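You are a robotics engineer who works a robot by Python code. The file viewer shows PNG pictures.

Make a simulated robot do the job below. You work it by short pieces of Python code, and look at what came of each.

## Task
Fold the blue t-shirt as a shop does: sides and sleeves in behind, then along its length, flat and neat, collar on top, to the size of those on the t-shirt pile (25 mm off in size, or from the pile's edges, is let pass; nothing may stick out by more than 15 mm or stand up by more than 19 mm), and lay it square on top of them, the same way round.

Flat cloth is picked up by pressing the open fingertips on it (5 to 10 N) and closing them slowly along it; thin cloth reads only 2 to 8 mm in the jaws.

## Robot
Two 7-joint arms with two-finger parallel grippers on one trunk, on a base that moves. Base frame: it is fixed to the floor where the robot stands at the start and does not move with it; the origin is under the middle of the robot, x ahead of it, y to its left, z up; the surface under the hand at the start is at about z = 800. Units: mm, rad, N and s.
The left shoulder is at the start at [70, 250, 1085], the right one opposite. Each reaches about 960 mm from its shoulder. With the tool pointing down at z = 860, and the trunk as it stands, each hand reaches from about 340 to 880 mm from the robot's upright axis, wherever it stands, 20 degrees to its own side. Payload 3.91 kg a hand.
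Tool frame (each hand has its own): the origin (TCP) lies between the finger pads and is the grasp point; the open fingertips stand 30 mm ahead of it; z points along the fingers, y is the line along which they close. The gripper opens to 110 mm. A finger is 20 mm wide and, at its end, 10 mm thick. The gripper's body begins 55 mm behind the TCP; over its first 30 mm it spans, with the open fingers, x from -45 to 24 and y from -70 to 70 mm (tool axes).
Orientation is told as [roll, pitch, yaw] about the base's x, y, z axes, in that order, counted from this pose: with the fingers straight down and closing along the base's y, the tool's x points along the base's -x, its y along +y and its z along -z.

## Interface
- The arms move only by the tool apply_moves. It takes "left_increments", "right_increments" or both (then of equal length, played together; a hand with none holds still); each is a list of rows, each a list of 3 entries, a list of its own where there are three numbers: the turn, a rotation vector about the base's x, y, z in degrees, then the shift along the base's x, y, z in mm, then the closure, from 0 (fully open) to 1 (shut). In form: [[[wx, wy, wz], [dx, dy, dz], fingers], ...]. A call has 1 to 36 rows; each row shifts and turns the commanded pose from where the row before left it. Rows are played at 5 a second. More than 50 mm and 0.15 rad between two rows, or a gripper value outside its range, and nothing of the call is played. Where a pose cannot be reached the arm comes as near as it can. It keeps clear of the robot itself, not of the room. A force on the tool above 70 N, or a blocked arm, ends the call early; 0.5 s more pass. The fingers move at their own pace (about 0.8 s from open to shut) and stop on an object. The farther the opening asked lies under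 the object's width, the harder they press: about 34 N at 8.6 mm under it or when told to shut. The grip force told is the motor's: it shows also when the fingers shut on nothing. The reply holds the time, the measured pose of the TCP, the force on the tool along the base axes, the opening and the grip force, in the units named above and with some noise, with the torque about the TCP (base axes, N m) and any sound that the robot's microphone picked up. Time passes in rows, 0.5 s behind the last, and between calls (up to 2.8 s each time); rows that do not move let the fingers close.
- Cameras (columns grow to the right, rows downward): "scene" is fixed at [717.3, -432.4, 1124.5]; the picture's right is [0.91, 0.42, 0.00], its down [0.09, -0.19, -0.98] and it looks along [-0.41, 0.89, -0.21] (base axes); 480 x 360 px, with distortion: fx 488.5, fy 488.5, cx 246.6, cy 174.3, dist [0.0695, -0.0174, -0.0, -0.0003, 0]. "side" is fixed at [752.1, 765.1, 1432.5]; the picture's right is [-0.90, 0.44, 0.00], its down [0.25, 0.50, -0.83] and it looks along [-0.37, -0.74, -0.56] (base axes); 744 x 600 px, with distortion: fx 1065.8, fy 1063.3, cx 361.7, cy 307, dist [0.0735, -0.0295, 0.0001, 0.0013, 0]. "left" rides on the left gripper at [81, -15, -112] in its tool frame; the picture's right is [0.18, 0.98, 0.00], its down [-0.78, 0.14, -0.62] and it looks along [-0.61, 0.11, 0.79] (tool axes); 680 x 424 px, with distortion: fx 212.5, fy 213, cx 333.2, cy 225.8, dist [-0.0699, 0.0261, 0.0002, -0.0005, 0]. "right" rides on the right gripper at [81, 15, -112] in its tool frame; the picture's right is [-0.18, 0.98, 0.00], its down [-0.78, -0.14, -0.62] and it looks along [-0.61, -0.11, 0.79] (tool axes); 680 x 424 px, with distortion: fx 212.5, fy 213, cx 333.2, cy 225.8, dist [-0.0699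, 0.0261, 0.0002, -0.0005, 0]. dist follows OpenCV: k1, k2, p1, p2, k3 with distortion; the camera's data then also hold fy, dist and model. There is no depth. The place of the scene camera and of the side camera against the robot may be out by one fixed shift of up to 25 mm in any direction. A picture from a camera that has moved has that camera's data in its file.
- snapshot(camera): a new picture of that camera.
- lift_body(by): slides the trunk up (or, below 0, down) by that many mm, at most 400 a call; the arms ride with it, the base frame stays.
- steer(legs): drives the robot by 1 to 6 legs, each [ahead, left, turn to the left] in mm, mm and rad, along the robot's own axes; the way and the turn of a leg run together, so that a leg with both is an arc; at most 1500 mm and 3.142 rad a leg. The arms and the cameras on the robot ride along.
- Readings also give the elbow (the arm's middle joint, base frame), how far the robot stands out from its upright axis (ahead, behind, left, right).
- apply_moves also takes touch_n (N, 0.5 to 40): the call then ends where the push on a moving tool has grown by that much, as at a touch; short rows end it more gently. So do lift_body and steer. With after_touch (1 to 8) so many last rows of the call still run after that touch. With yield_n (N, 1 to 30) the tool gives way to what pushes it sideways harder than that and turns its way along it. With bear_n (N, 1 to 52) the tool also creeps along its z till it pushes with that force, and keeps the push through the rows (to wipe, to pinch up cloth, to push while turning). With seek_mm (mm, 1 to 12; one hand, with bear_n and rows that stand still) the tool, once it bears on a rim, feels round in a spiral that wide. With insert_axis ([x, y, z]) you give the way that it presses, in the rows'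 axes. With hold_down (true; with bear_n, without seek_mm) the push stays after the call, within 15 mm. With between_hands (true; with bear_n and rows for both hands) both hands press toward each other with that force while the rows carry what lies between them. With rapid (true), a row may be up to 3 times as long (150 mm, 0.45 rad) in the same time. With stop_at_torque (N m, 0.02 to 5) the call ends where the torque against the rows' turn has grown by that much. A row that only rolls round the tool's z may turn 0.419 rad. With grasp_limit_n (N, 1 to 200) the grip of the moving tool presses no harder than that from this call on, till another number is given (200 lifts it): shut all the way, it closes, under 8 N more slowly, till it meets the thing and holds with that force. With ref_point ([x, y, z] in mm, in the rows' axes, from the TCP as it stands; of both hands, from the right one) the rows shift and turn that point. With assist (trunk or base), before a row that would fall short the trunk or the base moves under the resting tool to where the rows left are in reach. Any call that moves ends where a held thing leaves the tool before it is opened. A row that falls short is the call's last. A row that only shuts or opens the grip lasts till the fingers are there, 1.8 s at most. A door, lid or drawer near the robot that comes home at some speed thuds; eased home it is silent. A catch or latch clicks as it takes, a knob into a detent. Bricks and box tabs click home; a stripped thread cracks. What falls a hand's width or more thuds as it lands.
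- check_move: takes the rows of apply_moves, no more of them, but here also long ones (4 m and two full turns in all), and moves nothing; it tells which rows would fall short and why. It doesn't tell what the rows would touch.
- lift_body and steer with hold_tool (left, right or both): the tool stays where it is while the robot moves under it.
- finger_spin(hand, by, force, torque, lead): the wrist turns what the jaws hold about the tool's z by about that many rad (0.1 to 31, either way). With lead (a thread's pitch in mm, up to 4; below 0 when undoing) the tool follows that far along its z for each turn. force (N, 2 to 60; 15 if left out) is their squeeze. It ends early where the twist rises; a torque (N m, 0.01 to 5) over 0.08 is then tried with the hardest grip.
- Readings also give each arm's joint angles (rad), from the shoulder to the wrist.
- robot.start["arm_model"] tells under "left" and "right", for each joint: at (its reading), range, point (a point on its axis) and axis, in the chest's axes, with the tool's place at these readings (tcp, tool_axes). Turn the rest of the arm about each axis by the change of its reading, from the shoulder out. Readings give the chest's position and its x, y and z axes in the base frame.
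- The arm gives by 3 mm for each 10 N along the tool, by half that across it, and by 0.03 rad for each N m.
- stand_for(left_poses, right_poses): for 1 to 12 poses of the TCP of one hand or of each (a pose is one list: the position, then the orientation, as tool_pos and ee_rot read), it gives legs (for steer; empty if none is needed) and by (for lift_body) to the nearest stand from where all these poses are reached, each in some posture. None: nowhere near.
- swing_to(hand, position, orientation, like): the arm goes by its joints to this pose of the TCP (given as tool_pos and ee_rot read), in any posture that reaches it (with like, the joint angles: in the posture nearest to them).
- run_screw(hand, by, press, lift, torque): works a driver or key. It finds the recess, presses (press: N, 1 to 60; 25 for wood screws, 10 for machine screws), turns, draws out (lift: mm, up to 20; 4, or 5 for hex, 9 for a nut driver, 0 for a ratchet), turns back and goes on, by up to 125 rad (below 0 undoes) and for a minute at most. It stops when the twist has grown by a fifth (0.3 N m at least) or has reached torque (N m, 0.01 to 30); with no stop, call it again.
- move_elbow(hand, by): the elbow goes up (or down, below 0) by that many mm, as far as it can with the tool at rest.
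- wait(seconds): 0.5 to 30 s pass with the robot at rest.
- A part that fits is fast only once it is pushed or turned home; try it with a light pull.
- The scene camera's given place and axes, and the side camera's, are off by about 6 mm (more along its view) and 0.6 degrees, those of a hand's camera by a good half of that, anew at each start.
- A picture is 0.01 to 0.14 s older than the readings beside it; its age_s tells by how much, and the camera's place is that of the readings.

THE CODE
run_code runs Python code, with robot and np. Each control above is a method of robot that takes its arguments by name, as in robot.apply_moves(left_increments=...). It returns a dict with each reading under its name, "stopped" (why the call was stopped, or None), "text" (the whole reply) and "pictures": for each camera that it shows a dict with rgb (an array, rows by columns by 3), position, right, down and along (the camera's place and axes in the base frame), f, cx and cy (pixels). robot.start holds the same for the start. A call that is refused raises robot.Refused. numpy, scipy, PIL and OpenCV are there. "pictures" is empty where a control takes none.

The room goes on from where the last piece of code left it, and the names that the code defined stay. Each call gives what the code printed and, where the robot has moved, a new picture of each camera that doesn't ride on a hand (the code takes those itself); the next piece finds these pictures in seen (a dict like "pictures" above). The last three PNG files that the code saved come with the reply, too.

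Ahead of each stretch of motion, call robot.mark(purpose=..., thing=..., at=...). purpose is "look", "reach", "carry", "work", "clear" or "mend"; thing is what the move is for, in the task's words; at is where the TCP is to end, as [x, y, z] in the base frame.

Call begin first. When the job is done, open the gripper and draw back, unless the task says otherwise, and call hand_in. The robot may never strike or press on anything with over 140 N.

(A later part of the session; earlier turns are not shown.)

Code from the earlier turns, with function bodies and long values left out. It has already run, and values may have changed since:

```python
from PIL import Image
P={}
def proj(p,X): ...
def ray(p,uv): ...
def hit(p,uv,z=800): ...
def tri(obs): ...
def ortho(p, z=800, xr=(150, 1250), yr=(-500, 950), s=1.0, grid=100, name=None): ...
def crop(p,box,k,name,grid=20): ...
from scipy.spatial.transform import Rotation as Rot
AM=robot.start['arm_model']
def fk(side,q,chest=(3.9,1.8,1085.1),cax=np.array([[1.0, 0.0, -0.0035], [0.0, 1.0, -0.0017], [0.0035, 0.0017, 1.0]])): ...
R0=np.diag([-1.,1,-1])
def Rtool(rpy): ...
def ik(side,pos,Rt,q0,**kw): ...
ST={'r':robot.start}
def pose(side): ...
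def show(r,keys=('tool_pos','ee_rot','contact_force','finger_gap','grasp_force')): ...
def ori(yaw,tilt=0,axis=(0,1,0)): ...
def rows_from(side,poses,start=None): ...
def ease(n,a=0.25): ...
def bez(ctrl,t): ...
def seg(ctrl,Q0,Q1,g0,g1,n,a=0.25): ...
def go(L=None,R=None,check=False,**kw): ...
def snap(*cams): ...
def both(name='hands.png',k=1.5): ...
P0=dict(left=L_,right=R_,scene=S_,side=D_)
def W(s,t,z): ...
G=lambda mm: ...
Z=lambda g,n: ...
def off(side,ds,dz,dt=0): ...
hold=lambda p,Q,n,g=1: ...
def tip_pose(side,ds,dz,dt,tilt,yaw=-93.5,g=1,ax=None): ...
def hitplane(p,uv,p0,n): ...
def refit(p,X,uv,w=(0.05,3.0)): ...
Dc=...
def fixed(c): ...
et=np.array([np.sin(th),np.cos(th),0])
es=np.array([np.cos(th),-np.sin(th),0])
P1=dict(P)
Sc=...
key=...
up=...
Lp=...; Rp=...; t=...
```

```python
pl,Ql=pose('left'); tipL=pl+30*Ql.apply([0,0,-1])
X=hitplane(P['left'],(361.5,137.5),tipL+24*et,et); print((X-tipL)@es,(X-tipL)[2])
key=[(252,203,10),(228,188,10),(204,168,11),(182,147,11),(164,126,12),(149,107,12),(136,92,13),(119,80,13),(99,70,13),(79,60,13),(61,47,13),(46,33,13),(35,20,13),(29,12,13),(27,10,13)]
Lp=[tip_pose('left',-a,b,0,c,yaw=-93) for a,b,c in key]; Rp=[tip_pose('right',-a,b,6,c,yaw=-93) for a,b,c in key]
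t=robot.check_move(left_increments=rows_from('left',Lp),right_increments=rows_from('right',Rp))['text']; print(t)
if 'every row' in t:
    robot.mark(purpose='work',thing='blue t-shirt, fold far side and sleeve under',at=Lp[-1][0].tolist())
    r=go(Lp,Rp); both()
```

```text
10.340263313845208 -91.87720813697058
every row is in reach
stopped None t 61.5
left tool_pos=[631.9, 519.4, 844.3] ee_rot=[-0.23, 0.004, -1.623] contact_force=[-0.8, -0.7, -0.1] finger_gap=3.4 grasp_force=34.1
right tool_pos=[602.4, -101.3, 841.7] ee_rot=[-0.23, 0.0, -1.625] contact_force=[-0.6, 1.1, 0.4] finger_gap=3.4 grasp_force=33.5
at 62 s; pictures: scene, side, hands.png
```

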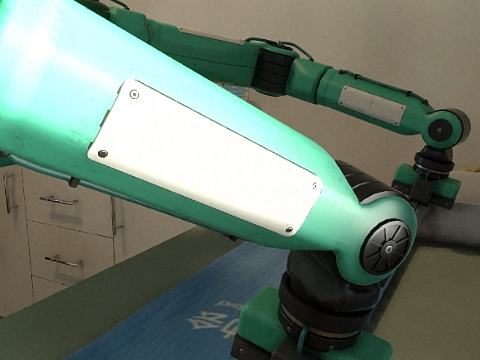

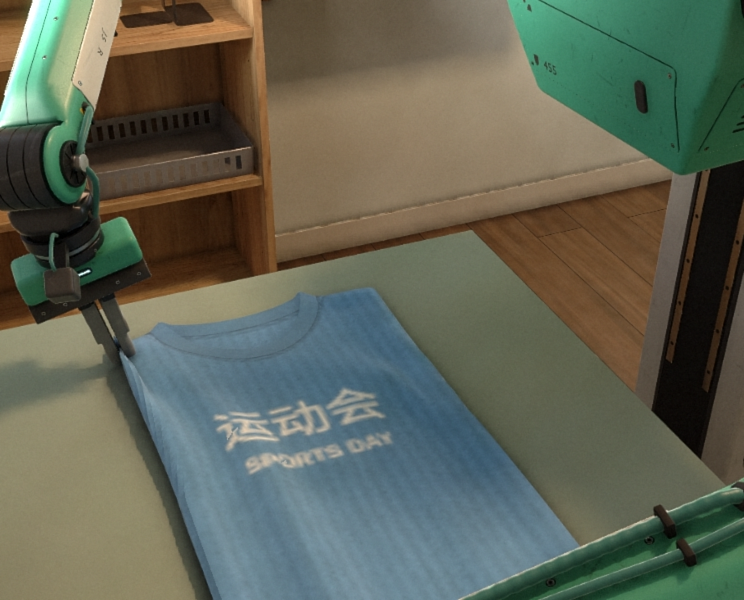

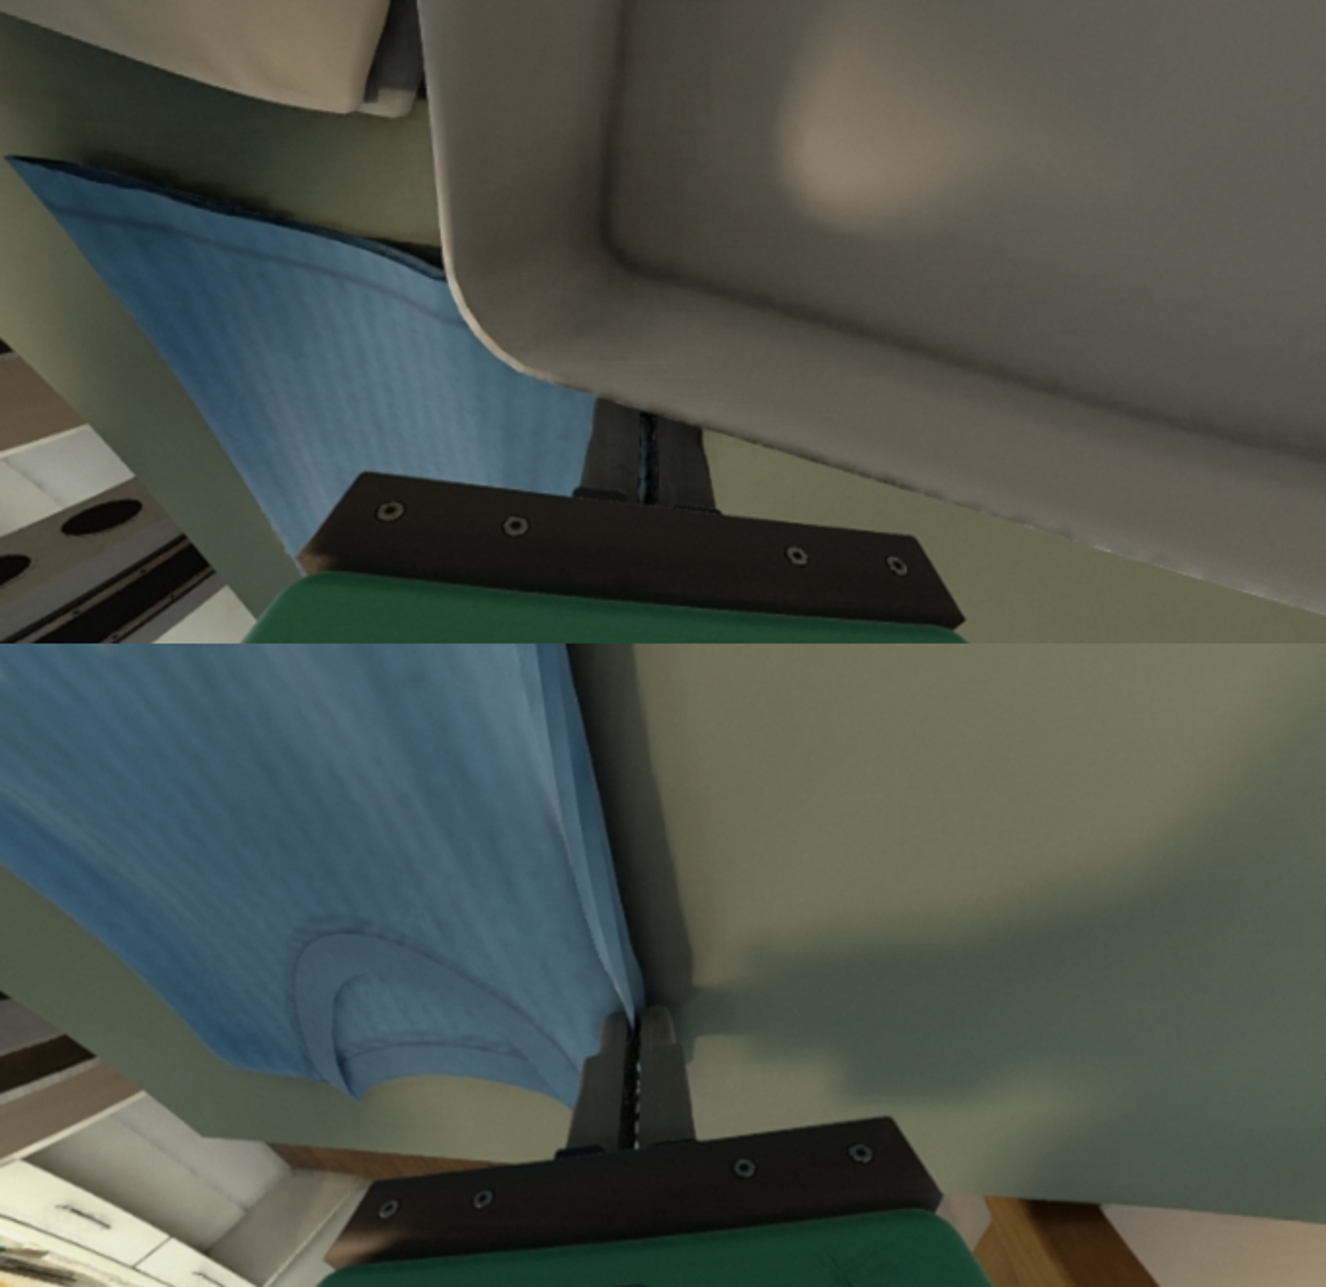

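```python
snap('scene','side')
ortho(fixed('side'),z=815,xr=(250,700),yr=(-200,400),s=2,grid=50,name='a.png')
ortho(P['left'],z=812,xr=(300,700),yr=(350,650),s=2.5,grid=50,name='b.png')
print(tri([(P['right'],(113,215)),(Dc,(372,288))]),tri([(P['right'],(184,234)),(Dc,(301,293))]))
```

```text
(array([326.63, -93.22, 820.76]), [np.float64(0.9694667488988049), np.float64(0.9694667488987746)]) (array([ 388.82, -138.75,  805.46]), [np.float64(0.5822060312993198), np.float64(0.582206031299295)])
at 62 s; pictures: a.png, b.png
```

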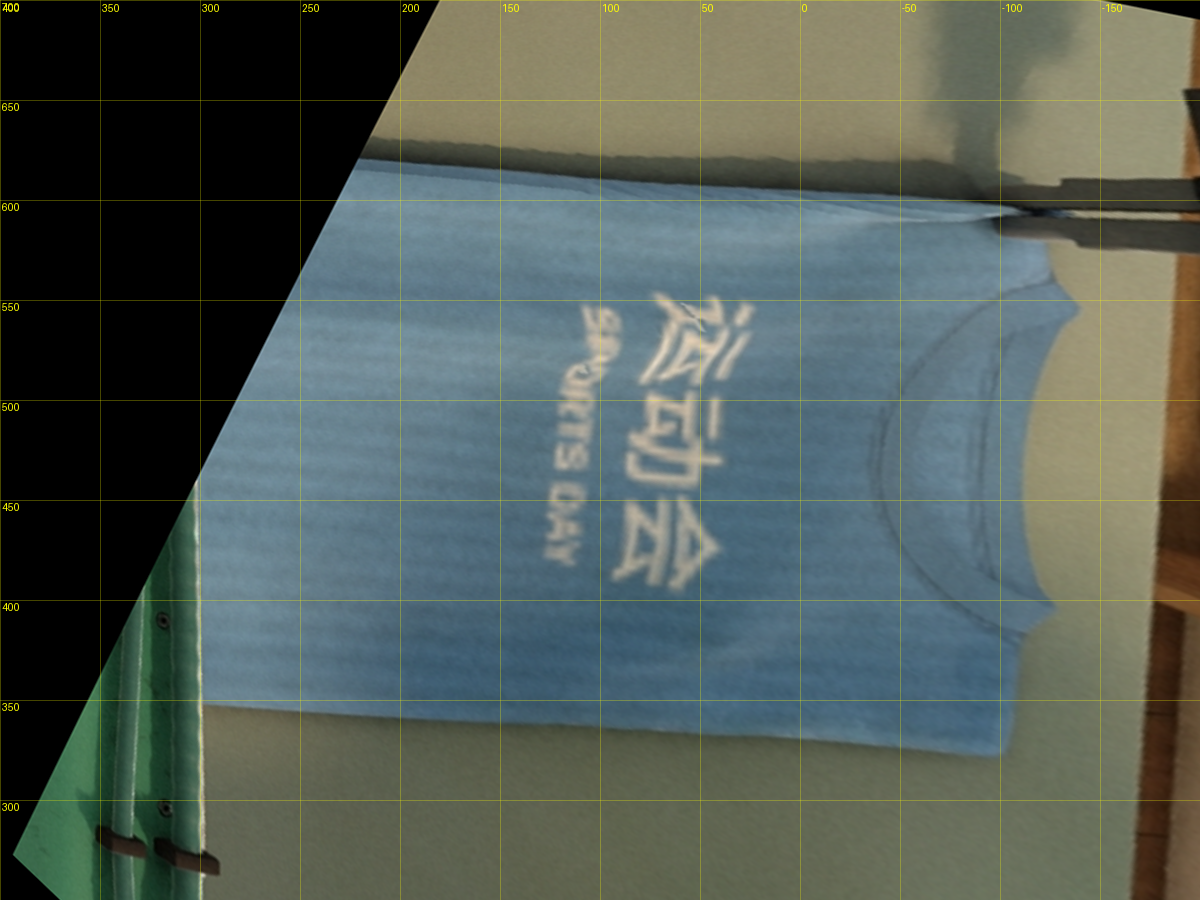

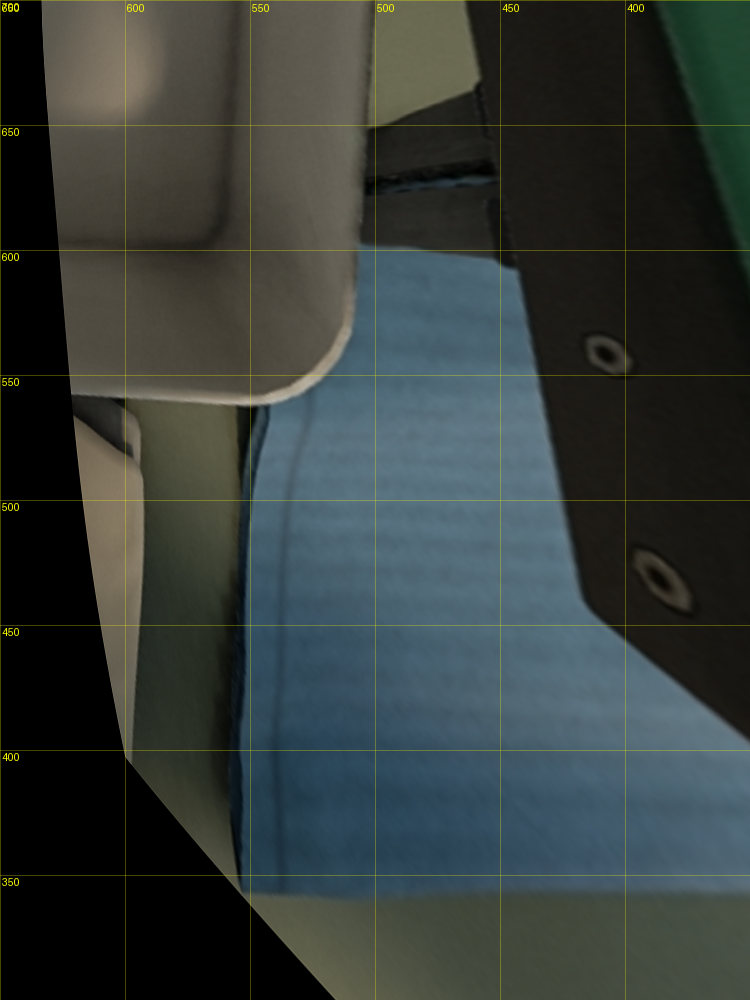

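```python
rel=[(27,10,13,G(14)),(26,11,13,G(24)),(23,16,13,G(28)),(20,32,11,G(32))]
Lp=[tip_pose('left',-a,b,0,c,yaw=-93,g=g) for a,b,c,g in rel]; Rp=[tip_pose('right',-a,b,6,c,yaw=-93,g=g) for a,b,c,g in rel]
Qc=ori(-183)
tl=np.array([586,221,925.]);tr=np.array([379,232,925.])
L2=seg([Lp[-1][0],Lp[-1][0]+[0,-25,90],tl+[15,70,40],tl],Lp[-1][1],Lp[-1][1],G(32),G(60),16,0.2)
R2=seg([Rp[-1][0],Rp[-1][0]+[0,0,90],tr+[0,-110,40],tr],Rp[-1][1],Rp[-1][1],G(32),G(60),16,0.2)
def turn(path,Q0,Q1,t0=0.15):
    rv=(Q1*Q0.inv()).as_rotvec(); n=len(path); k=int(n*t0); e=np.r_[np.zeros(k),ease(n-k,0.15)]
    return [(p,Rot.from_rotvec(rv*t)*Q0,g) for (p,_,g),t in zip(path,e)]
Lp+=turn(L2,Lp[-1][1],Qc); Rp+=turn(R2,Rp[-1][1],Qc,0.07)
print(max(np.linalg.norm(x[0]) for x in rows_from('left',Lp)),max(np.linalg.norm(x[1]) for x in rows_from('right',Rp)))
t=robot.check_move(left_increments=rows_from('left',Lp),right_increments=rows_from('right',Rp))['text']; print(t)
if 'every row' in t:
    robot.mark(purpose='reach',thing='blue t-shirt, cross fold line',at=[586,221,838])
    r=go(Lp,Rp); snap('left','right')
    Image.fromarray(np.vstack([P['left']['rgb'],P['right']['rgb']])).resize((1224,1526),Image.BICUBIC).save('hands.png')
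```

```text
7.6045274672395 42.78623259881617
every row is in reach
stopped None t 66.1
left tool_pos=[585.8, 221.8, 924.6] ee_rot=[0.002, 0.002, 3.088] contact_force=[-0.1, 0.1, -0.2] finger_gap=60.4 grasp_force=0.0
right tool_pos=[378.7, 232.0, 925.5] ee_rot=[0.005, -0.004, 3.088] contact_force=[-0.2, 0.3, 0.0] finger_gap=58.5 grasp_force=0.1
at 66 s; pictures: scene, side, hands.png
```

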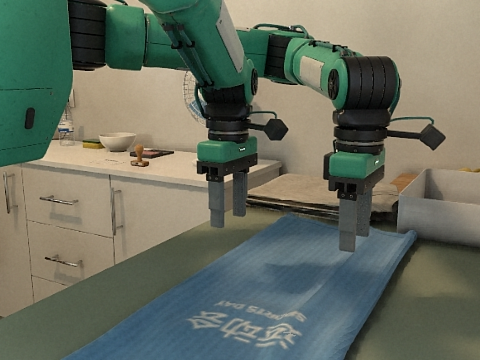

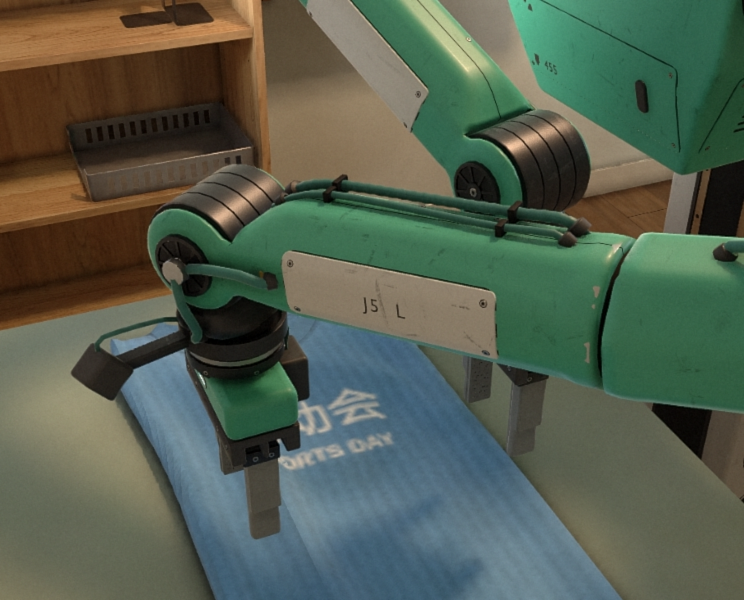

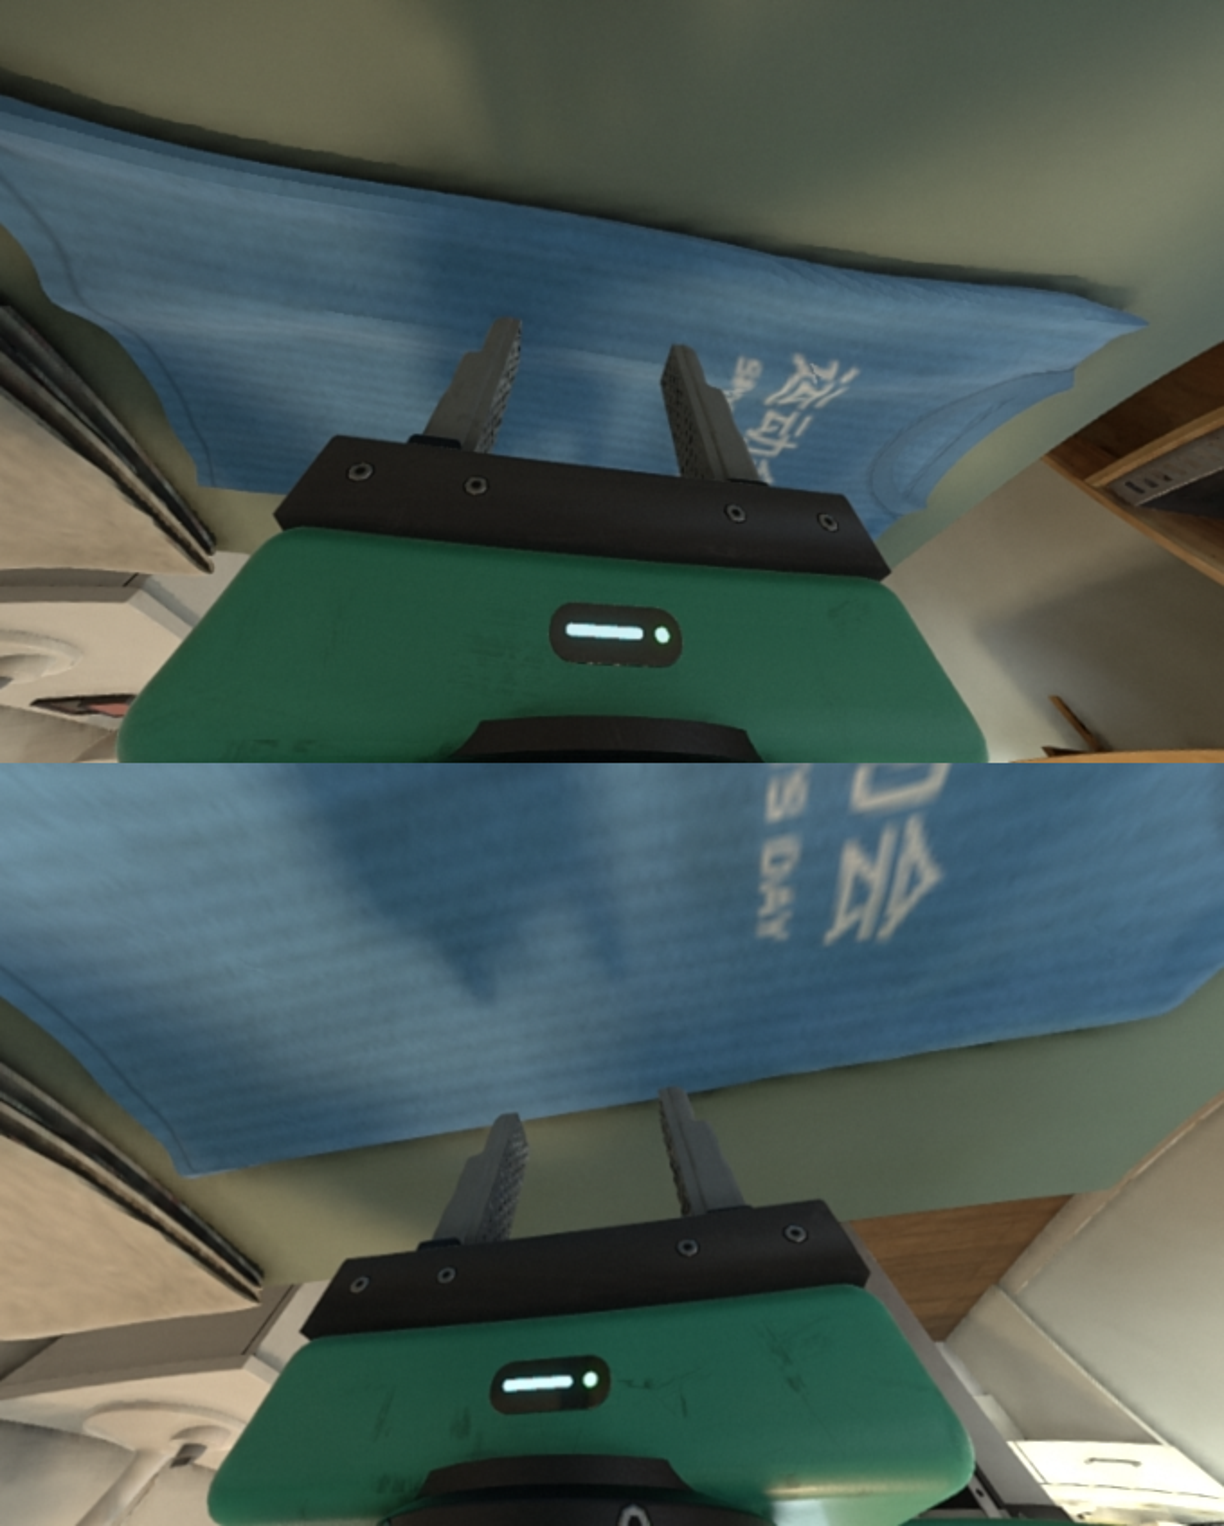

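```python
snap('scene','side'); P2=dict(P)
ortho(P['left'],z=814,xr=(280,720),yr=(-200,620),s=1.8,grid=50,name='a.png')
ortho(P['right'],z=814,xr=(150,520),yr=(-200,700),s=1.6,grid=50,name='b.png')
crop(P['scene'],(150,190,450,360),5,'c.png',grid=0)
# cabinet corner (top, front right) and fan
print('cab',tri([(Sc,(222,183)),(P['right'],(247/1.8,(1356-763)/1.8))]),tri([(Sc,(222,183)),(P['left'],(133/1.8,589/1.8))]))
print('fan foot',tri([(Sc,(212,153)),(P['right'],(190/1.8,(1452-763)/1.8))]))
```

```text
cab (array([ 84.84, 777.61, 810.38]), [np.float64(4.582066798558257), np.float64(4.58206679855826)]) (array([ 58.18, 826.87, 790.18]), [np.float64(10.490775990551471), np.float64(10.490775990551661)])
fan foot (array([-46.63, 953.89, 864.78]), [np.float64(0.470792769856509), np.float64(0.47079276985637547)])
at 66 s; pictures: a.png, b.png, c.png
```

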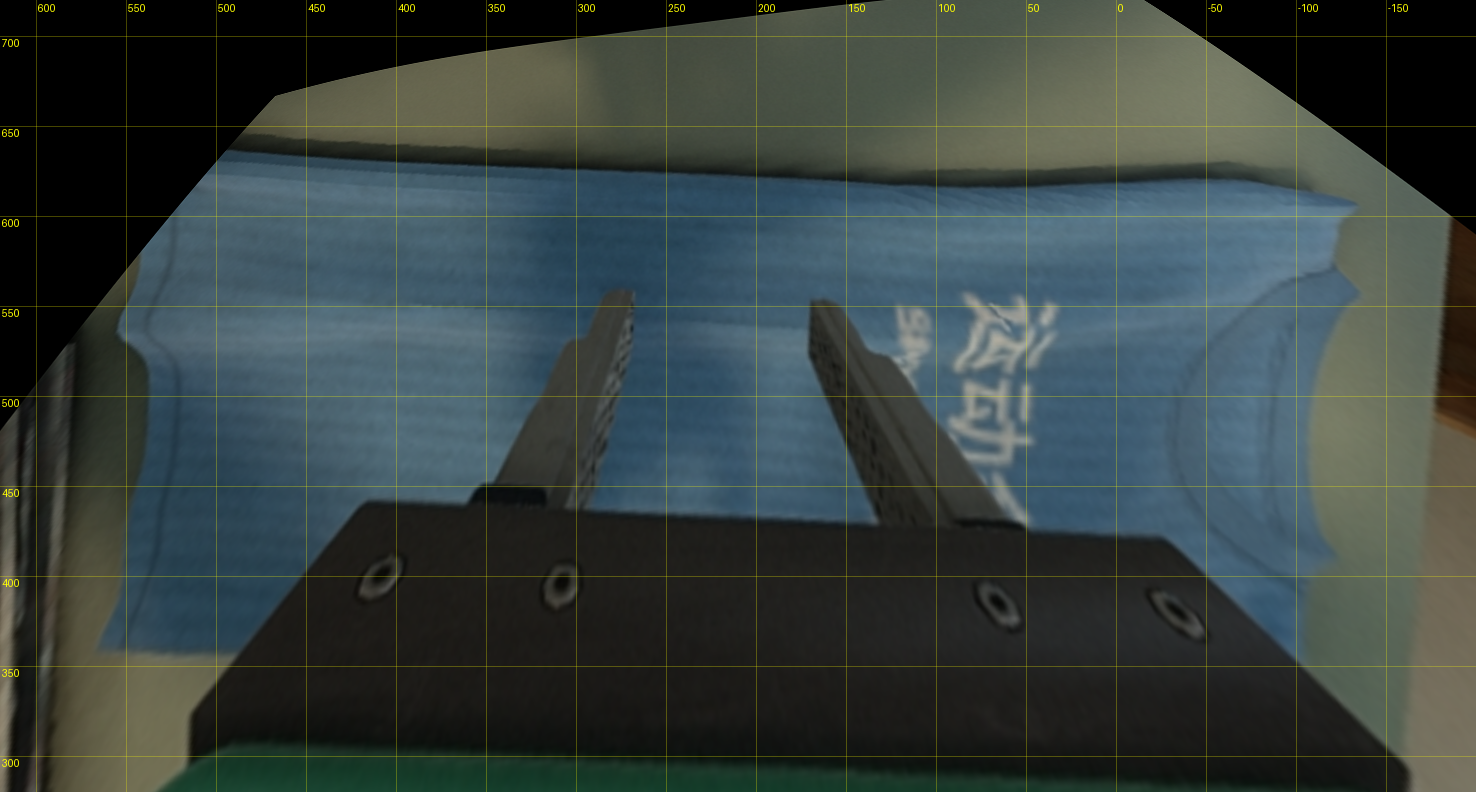

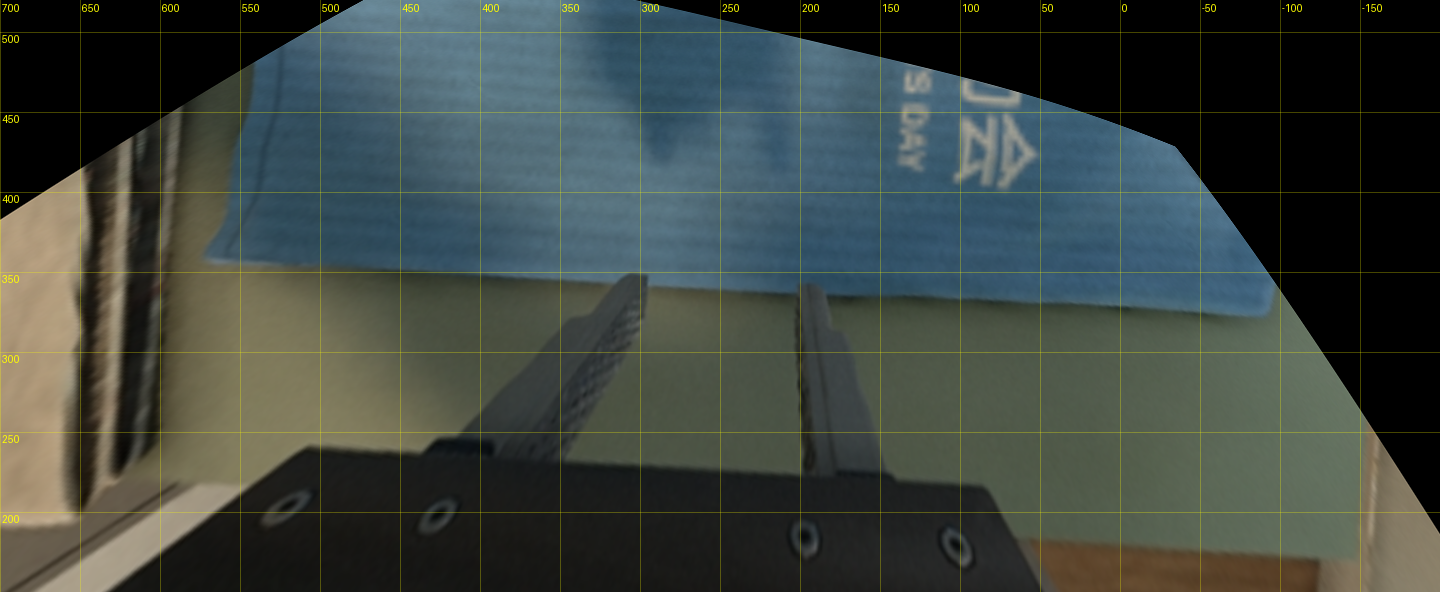

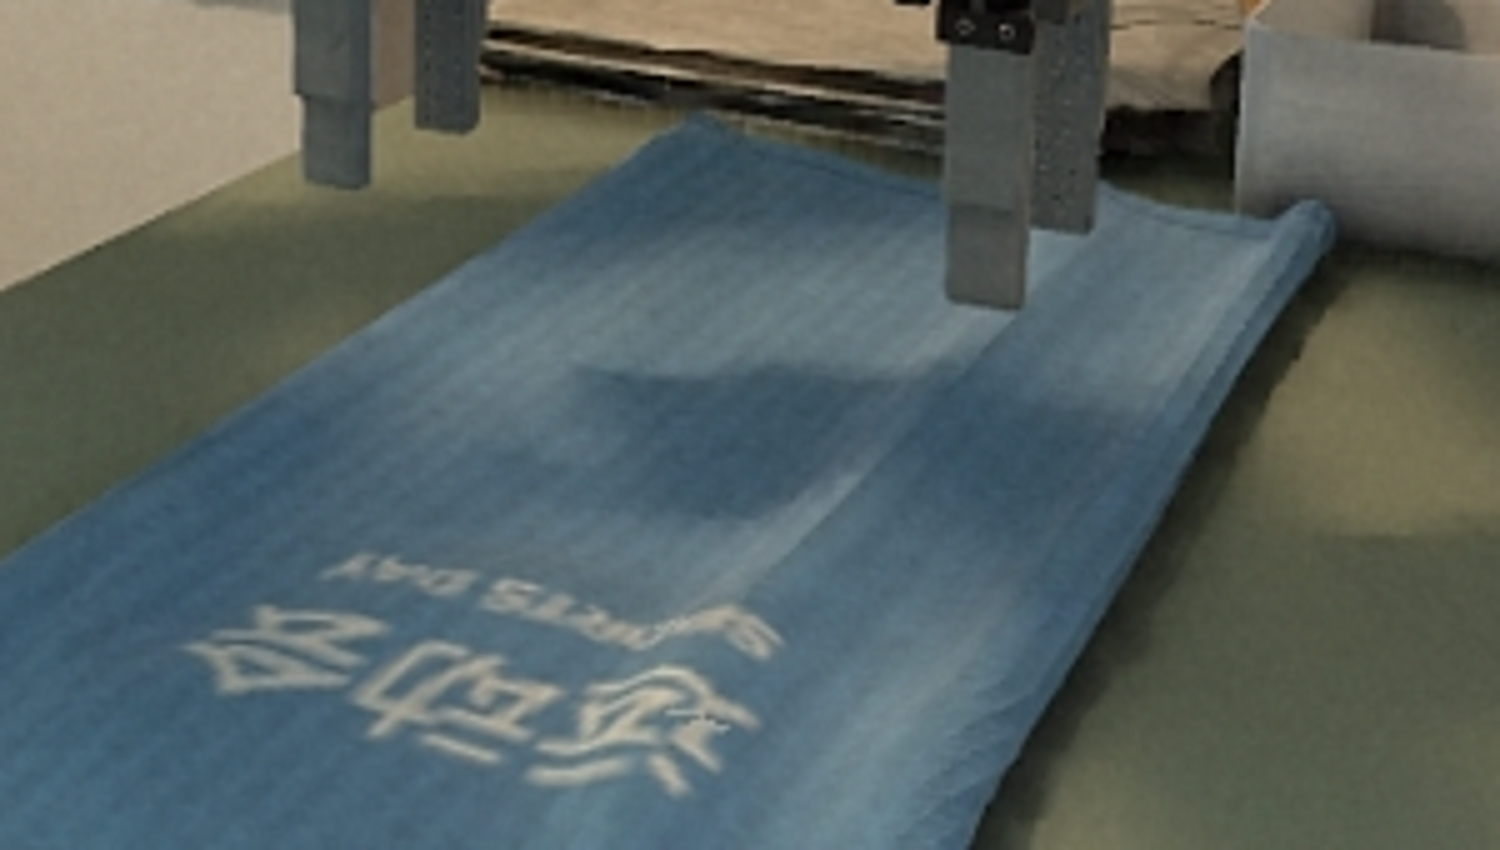

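```python
print('far tip',tri([(P2['left'],(1074/1.8,384/1.8)),(Dc,(155,325))]))
print('near tip',tri([(P2['left'],(925/1.8,507/1.8)),(Dc,(301,293))]))
print('hem near corner',tri([(P2['left'],(197/1.8,484/1.8)),(P2['right'],(183/1.8,(1175-763)/1.8)),(Sc,(290,213))]))
# pile
a=proj(P1['left'],np.array([213,613,828.])); b=proj(P1['left'],np.array([573,660,828.])); c=proj(P1['left'],np.array([537,599,828.]))
print('pile near-right',tri([(P1['left'],a),(Sc,(241.5,195)),(P2['right'],(262/1.8,(1300-763)/1.8))]))
print('pile right tip',tri([(P1['left'],b),(Sc,(392.5,211)),(P0['left'],(404,190.5))]))
print('pile right shoulder',tri([(P1['left'],c),(P0['left'],(381,168))]))
for z in (820,826,832): print(z,hit(Sc,(241.5,195),z),hit(Sc,(285,173.5),z),hit(P0['left'],(474,204),z),hit(P0['left'],(516,199),z),hit(P0['left'],(679,35),z))
for uv in [(218,88),(218,50),(184,88),(251,88)]: print('fan',hitplane(Sc,uv,np.array([0,915.,0]),np.array([0,1.,0])))
```

```text
far tip (array([ 538.41, -197.95,  773.83]), [np.float64(2.9673032211398502), np.float64(2.967303221139992)])
near tip (array([ 375.25, -171.23,  782.28]), [np.float64(0.6253368242915331), np.float64(0.6253368242914868)])
hem near corner (array([361.82, 566.65, 814.89]), [np.float64(1.2402573954586542), np.float64(2.097397240193238), np.float64(2.2352533399805172)])
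pile near-right (array([217.94, 613.8 , 830.65]), [np.float64(3.3075297767244134), np.float64(2.368859578657554), np.float64(1.3005033467943836)])
pile right tip (array([576.25, 656.68, 820.34]), [np.float64(4.264144988488429), np.float64(2.022208517598013), np.float64(4.547088204586857)])
pile right shoulder (array([544.84, 598.45, 812.62]), [np.float64(1.6142081941680055), np.float64(1.6142081941679025)])
820 [203.03 650.81 820.  ] [212.55 945.11 820.  ] [578.8 801.1 820. ] [552.07 877.89 820.  ] [325.64 888.87 820.  ]
826 [212.98 629.76 826.  ] [222.32 918.39 826.  ] [575.94 795.74 826.  ] [549.67 871.19 826.  ] [327.15 881.99 826.  ]
832 [222.94 608.7  832.  ] [232.08 891.67 832.  ] [573.08 790.37 832.  ] [547.27 864.5  832.  ] [328.67 875.1  832.  ]
fan [   0.05  915.   1077.5 ]
fan [   2.25  915.   1190.43]
fan [-122.28  915.   1075.81]
fan [ 111.67  915.   1078.89]
at 66 s; pictures: none, as the robot has not moved
```

```python
pl,Ql=pose('left');pr,Qr=pose('right')
tl,tr=np.array([586,216,845.]),np.array([377,226.5,845.])
Qc=ori(-182.8)
robot.mark(purpose='reach',thing='blue t-shirt, cross fold line',at=[586,216,837])
r=go(seg([pl,tl+[0,0,35],tl],Ql,Qc,G(60),G(60),5),seg([pr,tr+[0,0,35],tr],Qr,Qc,G(60),G(60),5))
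r=robot.apply_moves(left_increments=Z(G(60),6),right_increments=Z(G(60),6),bear_n=8); ST['r']=r; show(r,('tool_pos','ee_rot','contact_force','ft_torque','finger_gap'))
both()
```

```text
stopped None t 67.6
left tool_pos=[586.3, 215.5, 844.7] ee_rot=[0.002, -0.002, 3.089] contact_force=[-0.3, 0.2, 0.0] finger_gap=60.4 grasp_force=0.0
right tool_pos=[377.2, 226.2, 844.5] ee_rot=[0.002, 0.002, 3.089] contact_force=[0.1, 0.2, 0.2] finger_gap=58.5 grasp_force=0.1
stopped None t 69.1
left tool_pos=[586.0, 215.2, 836.3] ee_rot=[0.005, 0.0, 3.096] contact_force=[-1.5, 0.9, 9.0] ft_torque=[-0.06, -0.02, -0.01] finger_gap=59.3
right tool_pos=[377.4, 226.5, 835.4] ee_rot=[0.0, 0.003, 3.089] contact_force=[0.5, 0.1, 6.2] ft_torque=[-0.04, -0.02, -0.01] finger_gap=58.5
at 70 s; pictures: scene, side, hands.png
```

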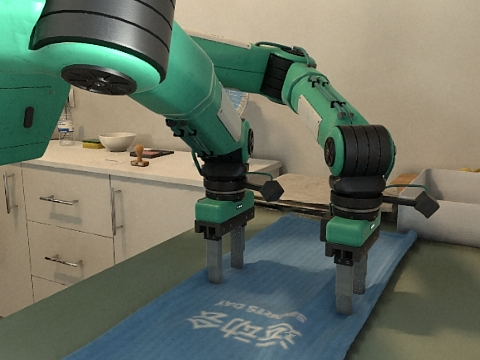

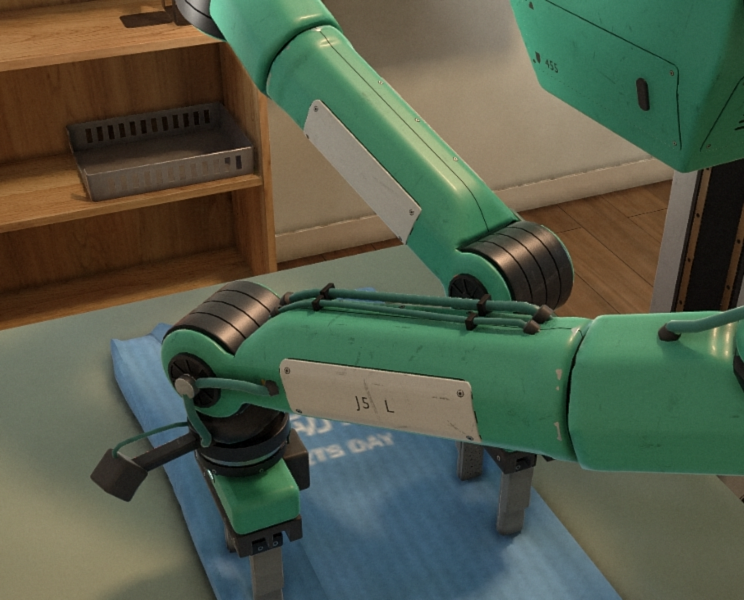

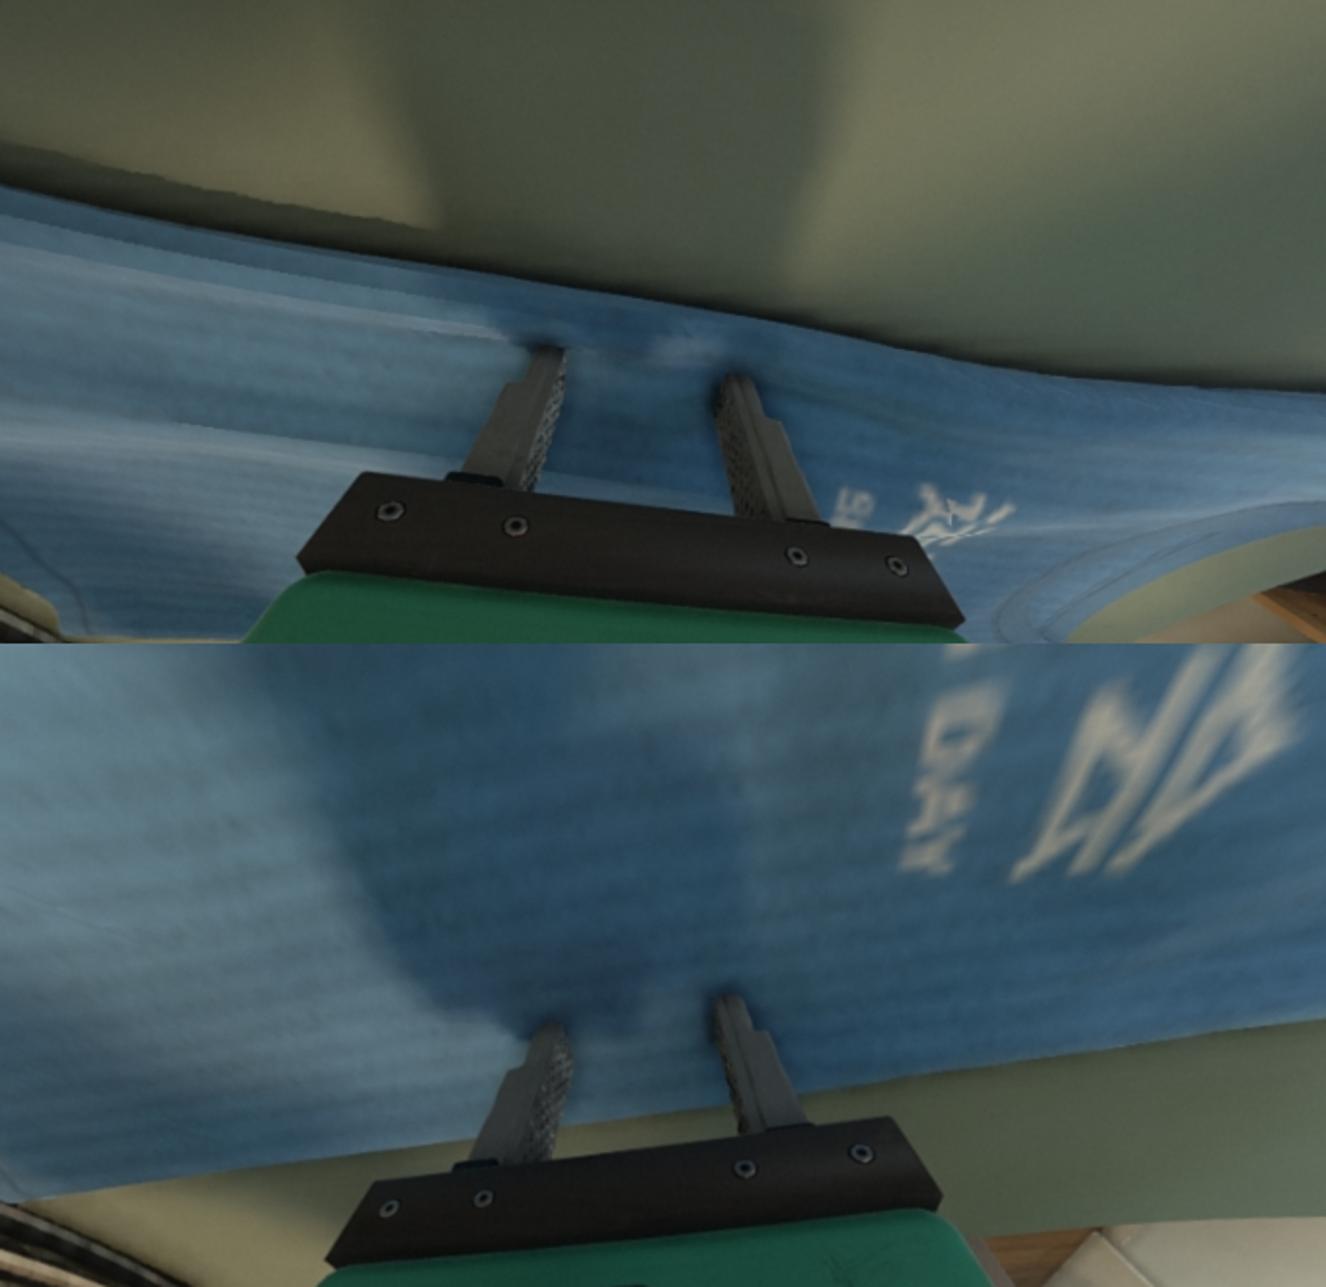

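```python
robot.mark(purpose='work',thing='blue t-shirt, pinch the cross fold line',at=[586,216,836])
cl=[[[0,0,0],[0,0,0],G(g)] for g in np.linspace(59,0,11)[1:]]
r=robot.apply_moves(left_increments=cl,right_increments=cl,bear_n=8.5); ST['r']=r; show(r,('tool_pos','contact_force','ft_torque','finger_gap','grasp_force'))
both()
```

```text
stopped None t 79.6
left tool_pos=[586.6, 214.4, 835.8] contact_force=[-0.2, -1.2, 8.0] ft_torque=[-0.08, 0.01, 0.01] finger_gap=7.6 grasp_force=6.5
right tool_pos=[377.7, 226.6, 835.2] contact_force=[0.4, -1.5, 9.2] ft_torque=[-0.08, 0.02, 0.01] finger_gap=7.2 grasp_force=6.1
at 80 s; pictures: scene, side, hands.png
```

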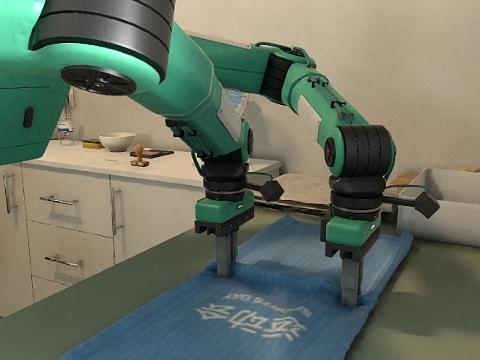

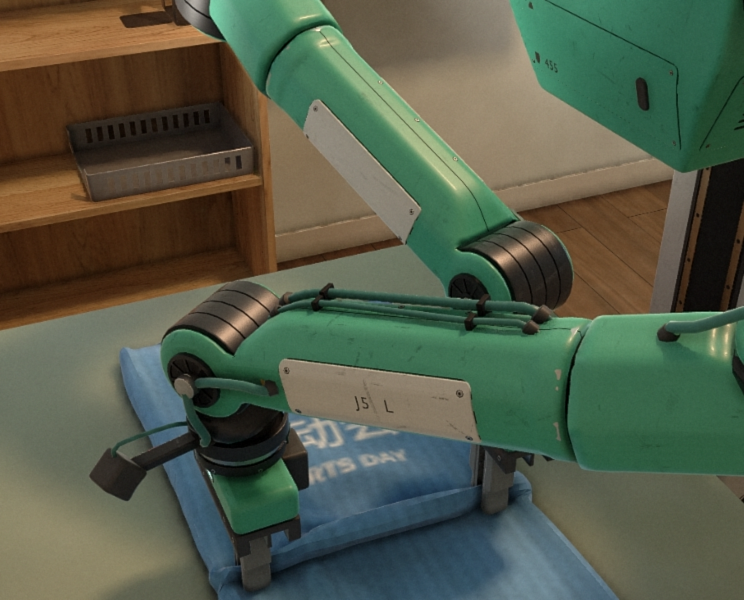

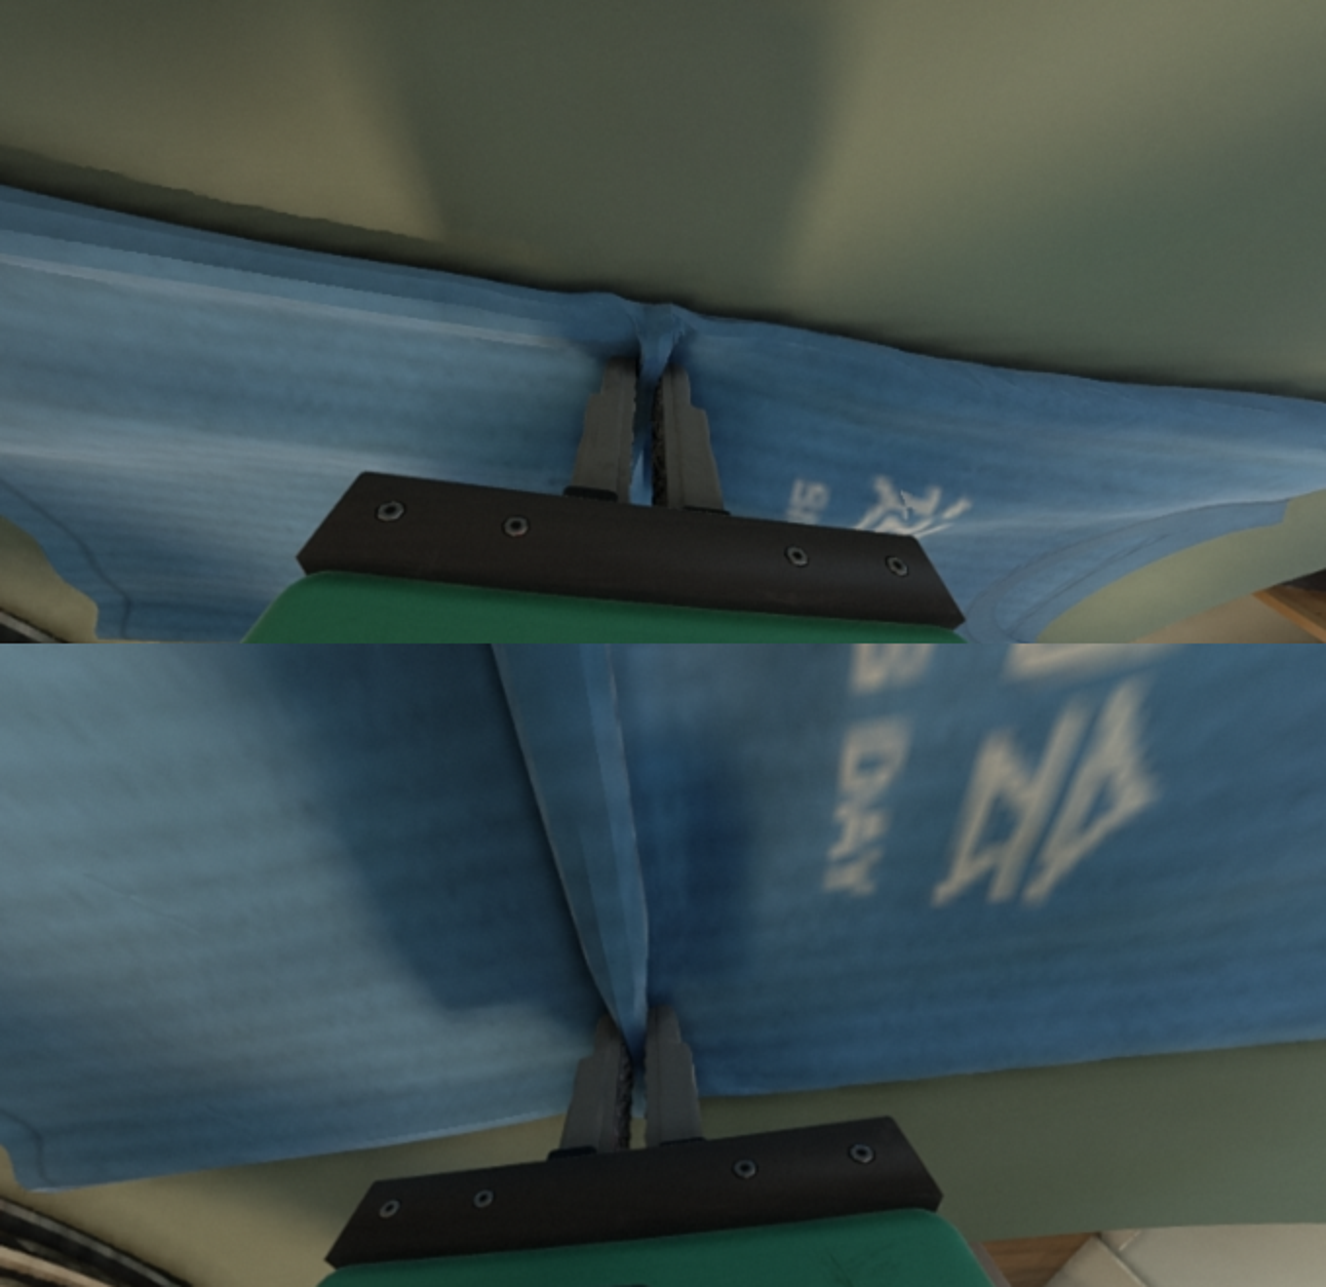

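```python
def chest_of(x,y,h,z):
    c,s=np.cos(np.radians(h)),np.sin(np.radians(h)); return dict(chest=(x+4*c,y+4*s,z),cax=np.array([[c,s,0],[-s,c,0],[0,0,1.]]))
def pair(c,yawdeg,z,tilt=0):
    # c: mid point of the tips, yawdeg: direction of the collar side
    a=np.radians(yawdeg); ea=np.array([np.cos(a),np.sin(a),0]); eb=np.array([-ea[1],ea[0],0]); Q=ori(yawdeg-90,-tilt,eb)
    m=np.array([c[0],c[1],z])-30*Q.apply([0,0,-1]); return (m+104.6*eb,Q),(m-104.6*eb,Q)
r=ST['r']; q0={'left':np.array(r['left_joint angles']),'right':np.array(r['right_joint angles'])}; print(q0,r['left_elbow'],r['right_elbow'])
def sim(stand,zt,verbose=True):
    q=dict(q0); x,y,h=stand
    seq=[((0,0,0,1193),(482,221),-92.8,805+k*(1215-805-(zt-1193))/4,0) for k in range(1,5)]
    c,s=np.cos(np.radians(h)),np.sin(np.radians(h)); m=np.array([x+482*c-221*s,y+482*s+221*c])
    for t in np.linspace(0,1,7): seq.append(((x,y,h,zt),m+(np.array([575,735])-m)*t,(-92.8+h)*(1-t)-2.3*t,1215,0))
    for t in np.linspace(0,1,7)[1:]: seq.append(((x,y,h,zt),(575-342*t,735+14*t),-2.3,1215-370*t,18*t))
    for i,(b,cc,yw,z,tl) in enumerate(seq):
        out=[]
        for sd,(p,Q) in zip(('left','right'),pair(cc,yw,z,tl)):
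            q[sd],e=ik(sd,p,Q.as_matrix()@R0,q[sd],**chest_of(*b)); el=fk(sd,q[sd],**chest_of(*b))[2][3]
            rg=np.array(AM[sd]['range']); mg=np.minimum(q[sd]-rg[:,0],rg[:,1]-q[sd])
            out.append(f"{sd[0]} e={e:.0f} elbow={el.round(0)} j{mg.argmin()+1} {mg.min():.2f}")
        if i in(3,4,7,10,12,14,16): print(i,np.round(cc),round(z),*out)
for st in[(20,260,25),(0,300,15),(-40,330,20)]:
    print(st); sim(st,1450)
```

```text
{'left': array([ 1.33,  0.73, -1.68,  1.69,  1.36, -1.32, -2.2 ]), 'right': array([ 1.52, -0.31, -1.98,  1.51, -1.61,  1.18,  1.89])} [370.8, 503.1, 1120.9] [444.1, -109.9, 1169.2]
(20, 260, 25)
3 [482 221] 958 l e=0 elbow=[ 368.  515. 1186.] j6 0.46 r e=0 elbow=[ 448. -130. 1250.] j2 0.14
4 [363. 664.] 1215 l e=0 elbow=[ 136.  883. 1443.] j6 0.46 r e=0 elbow=[ 481.  331. 1507.] j2 0.14
7 [469. 699.] 1215 l e=0 elbow=[ 168.  867. 1443.] j6 0.46 r e=0 elbow=[ 530.  269. 1493.] j2 0.34
10 [575. 735.] 1215 l e=0 elbow=[ 209.  842. 1443.] j6 0.46 r e=0 elbow=[ 535.  264. 1472.] j2 0.36
12 [461. 740.] 1092 l e=0 elbow=[  85.  896. 1393.] j6 0.76 r e=0 elbow=[ 516.  292. 1421.] j2 0.27
14 [347. 744.] 968 l e=0 elbow=[ -13.  906. 1365.] j4 0.82 r e=0 elbow=[ 451.  348. 1349.] j2 0.06
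16 [233. 749.] 845 l e=0 elbow=[ -68.  895. 1336.] j3 0.80 r e=8 elbow=[ 283.  298. 1141.] j2 0.00
(0, 300, 15)
3 [482 221] 958 l e=0 elbow=[ 368.  515. 1186.] j6 0.46 r e=0 elbow=[ 448. -130. 1250.] j2 0.14
4 [408. 638.] 1215 l e=0 elbow=[ 222.  893. 1443.] j6 0.46 r e=0 elbow=[ 466.  290. 1507.] j2 0.14
7 [492. 687.] 1215 l e=0 elbow=[ 213.  899. 1444.] j6 0.46 r e=0 elbow=[ 492.  247. 1491.] j2 0.27
10 [575. 735.] 1215 l e=0 elbow=[ 213.  899. 1443.] j6 0.46 r e=0 elbow=[ 481.  272. 1467.] j2 0.20
12 [461. 740.] 1092 l e=0 elbow=[  98.  944. 1406.] j6 0.79 r e=0 elbow=[ 473.  283. 1417.] j2 0.16
14 [347. 744.] 968 l e=0 elbow=[  15.  953. 1389.] j4 0.67 r e=0 elbow=[ 421.  331. 1343.] j2 0.00
16 [233. 749.] 845 l e=0 elbow=[ -24.  946. 1357.] j4 0.76 r e=7 elbow=[ 258.  290. 1136.] j2 0.00
(-40, 330, 20)
3 [482 221] 958 l e=0 elbow=[ 368.  515. 1186.] j6 0.46 r e=0 elbow=[ 448. -130. 1250.] j2 0.14
4 [337. 703.] 1215 l e=0 elbow=[ 130.  940. 1443.] j6 0.46 r e=0 elbow=[ 425.  360. 1507.] j2 0.14
7 [456. 719.] 1215 l e=0 elbow=[ 168.  917. 1443.] j6 0.46 r e=0 elbow=[ 476.  280. 1494.] j2 0.38
10 [575. 735.] 1215 l e=0 elbow=[ 211.  883. 1442.] j6 0.46 r e=0 elbow=[ 481.  273. 1471.] j2 0.40
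12 [461. 740.] 1092 l e=0 elbow=[  97.  951. 1391.] j6 0.75 r e=0 elbow=[ 475.  285. 1421.] j2 0.37
14 [347. 744.] 968 l e=0 elbow=[   1.  972. 1357.] j4 0.76 r e=0 elbow=[ 430.  339. 1350.] j2 0.20
16 [233. 749.] 845 l e=0 elbow=[ -64.  966. 1321.] j4 0.79 r e=0 elbow=[ 333.  380. 1245.] j2 0.00
at 80 s; pictures: none, as the robot has not moved
```

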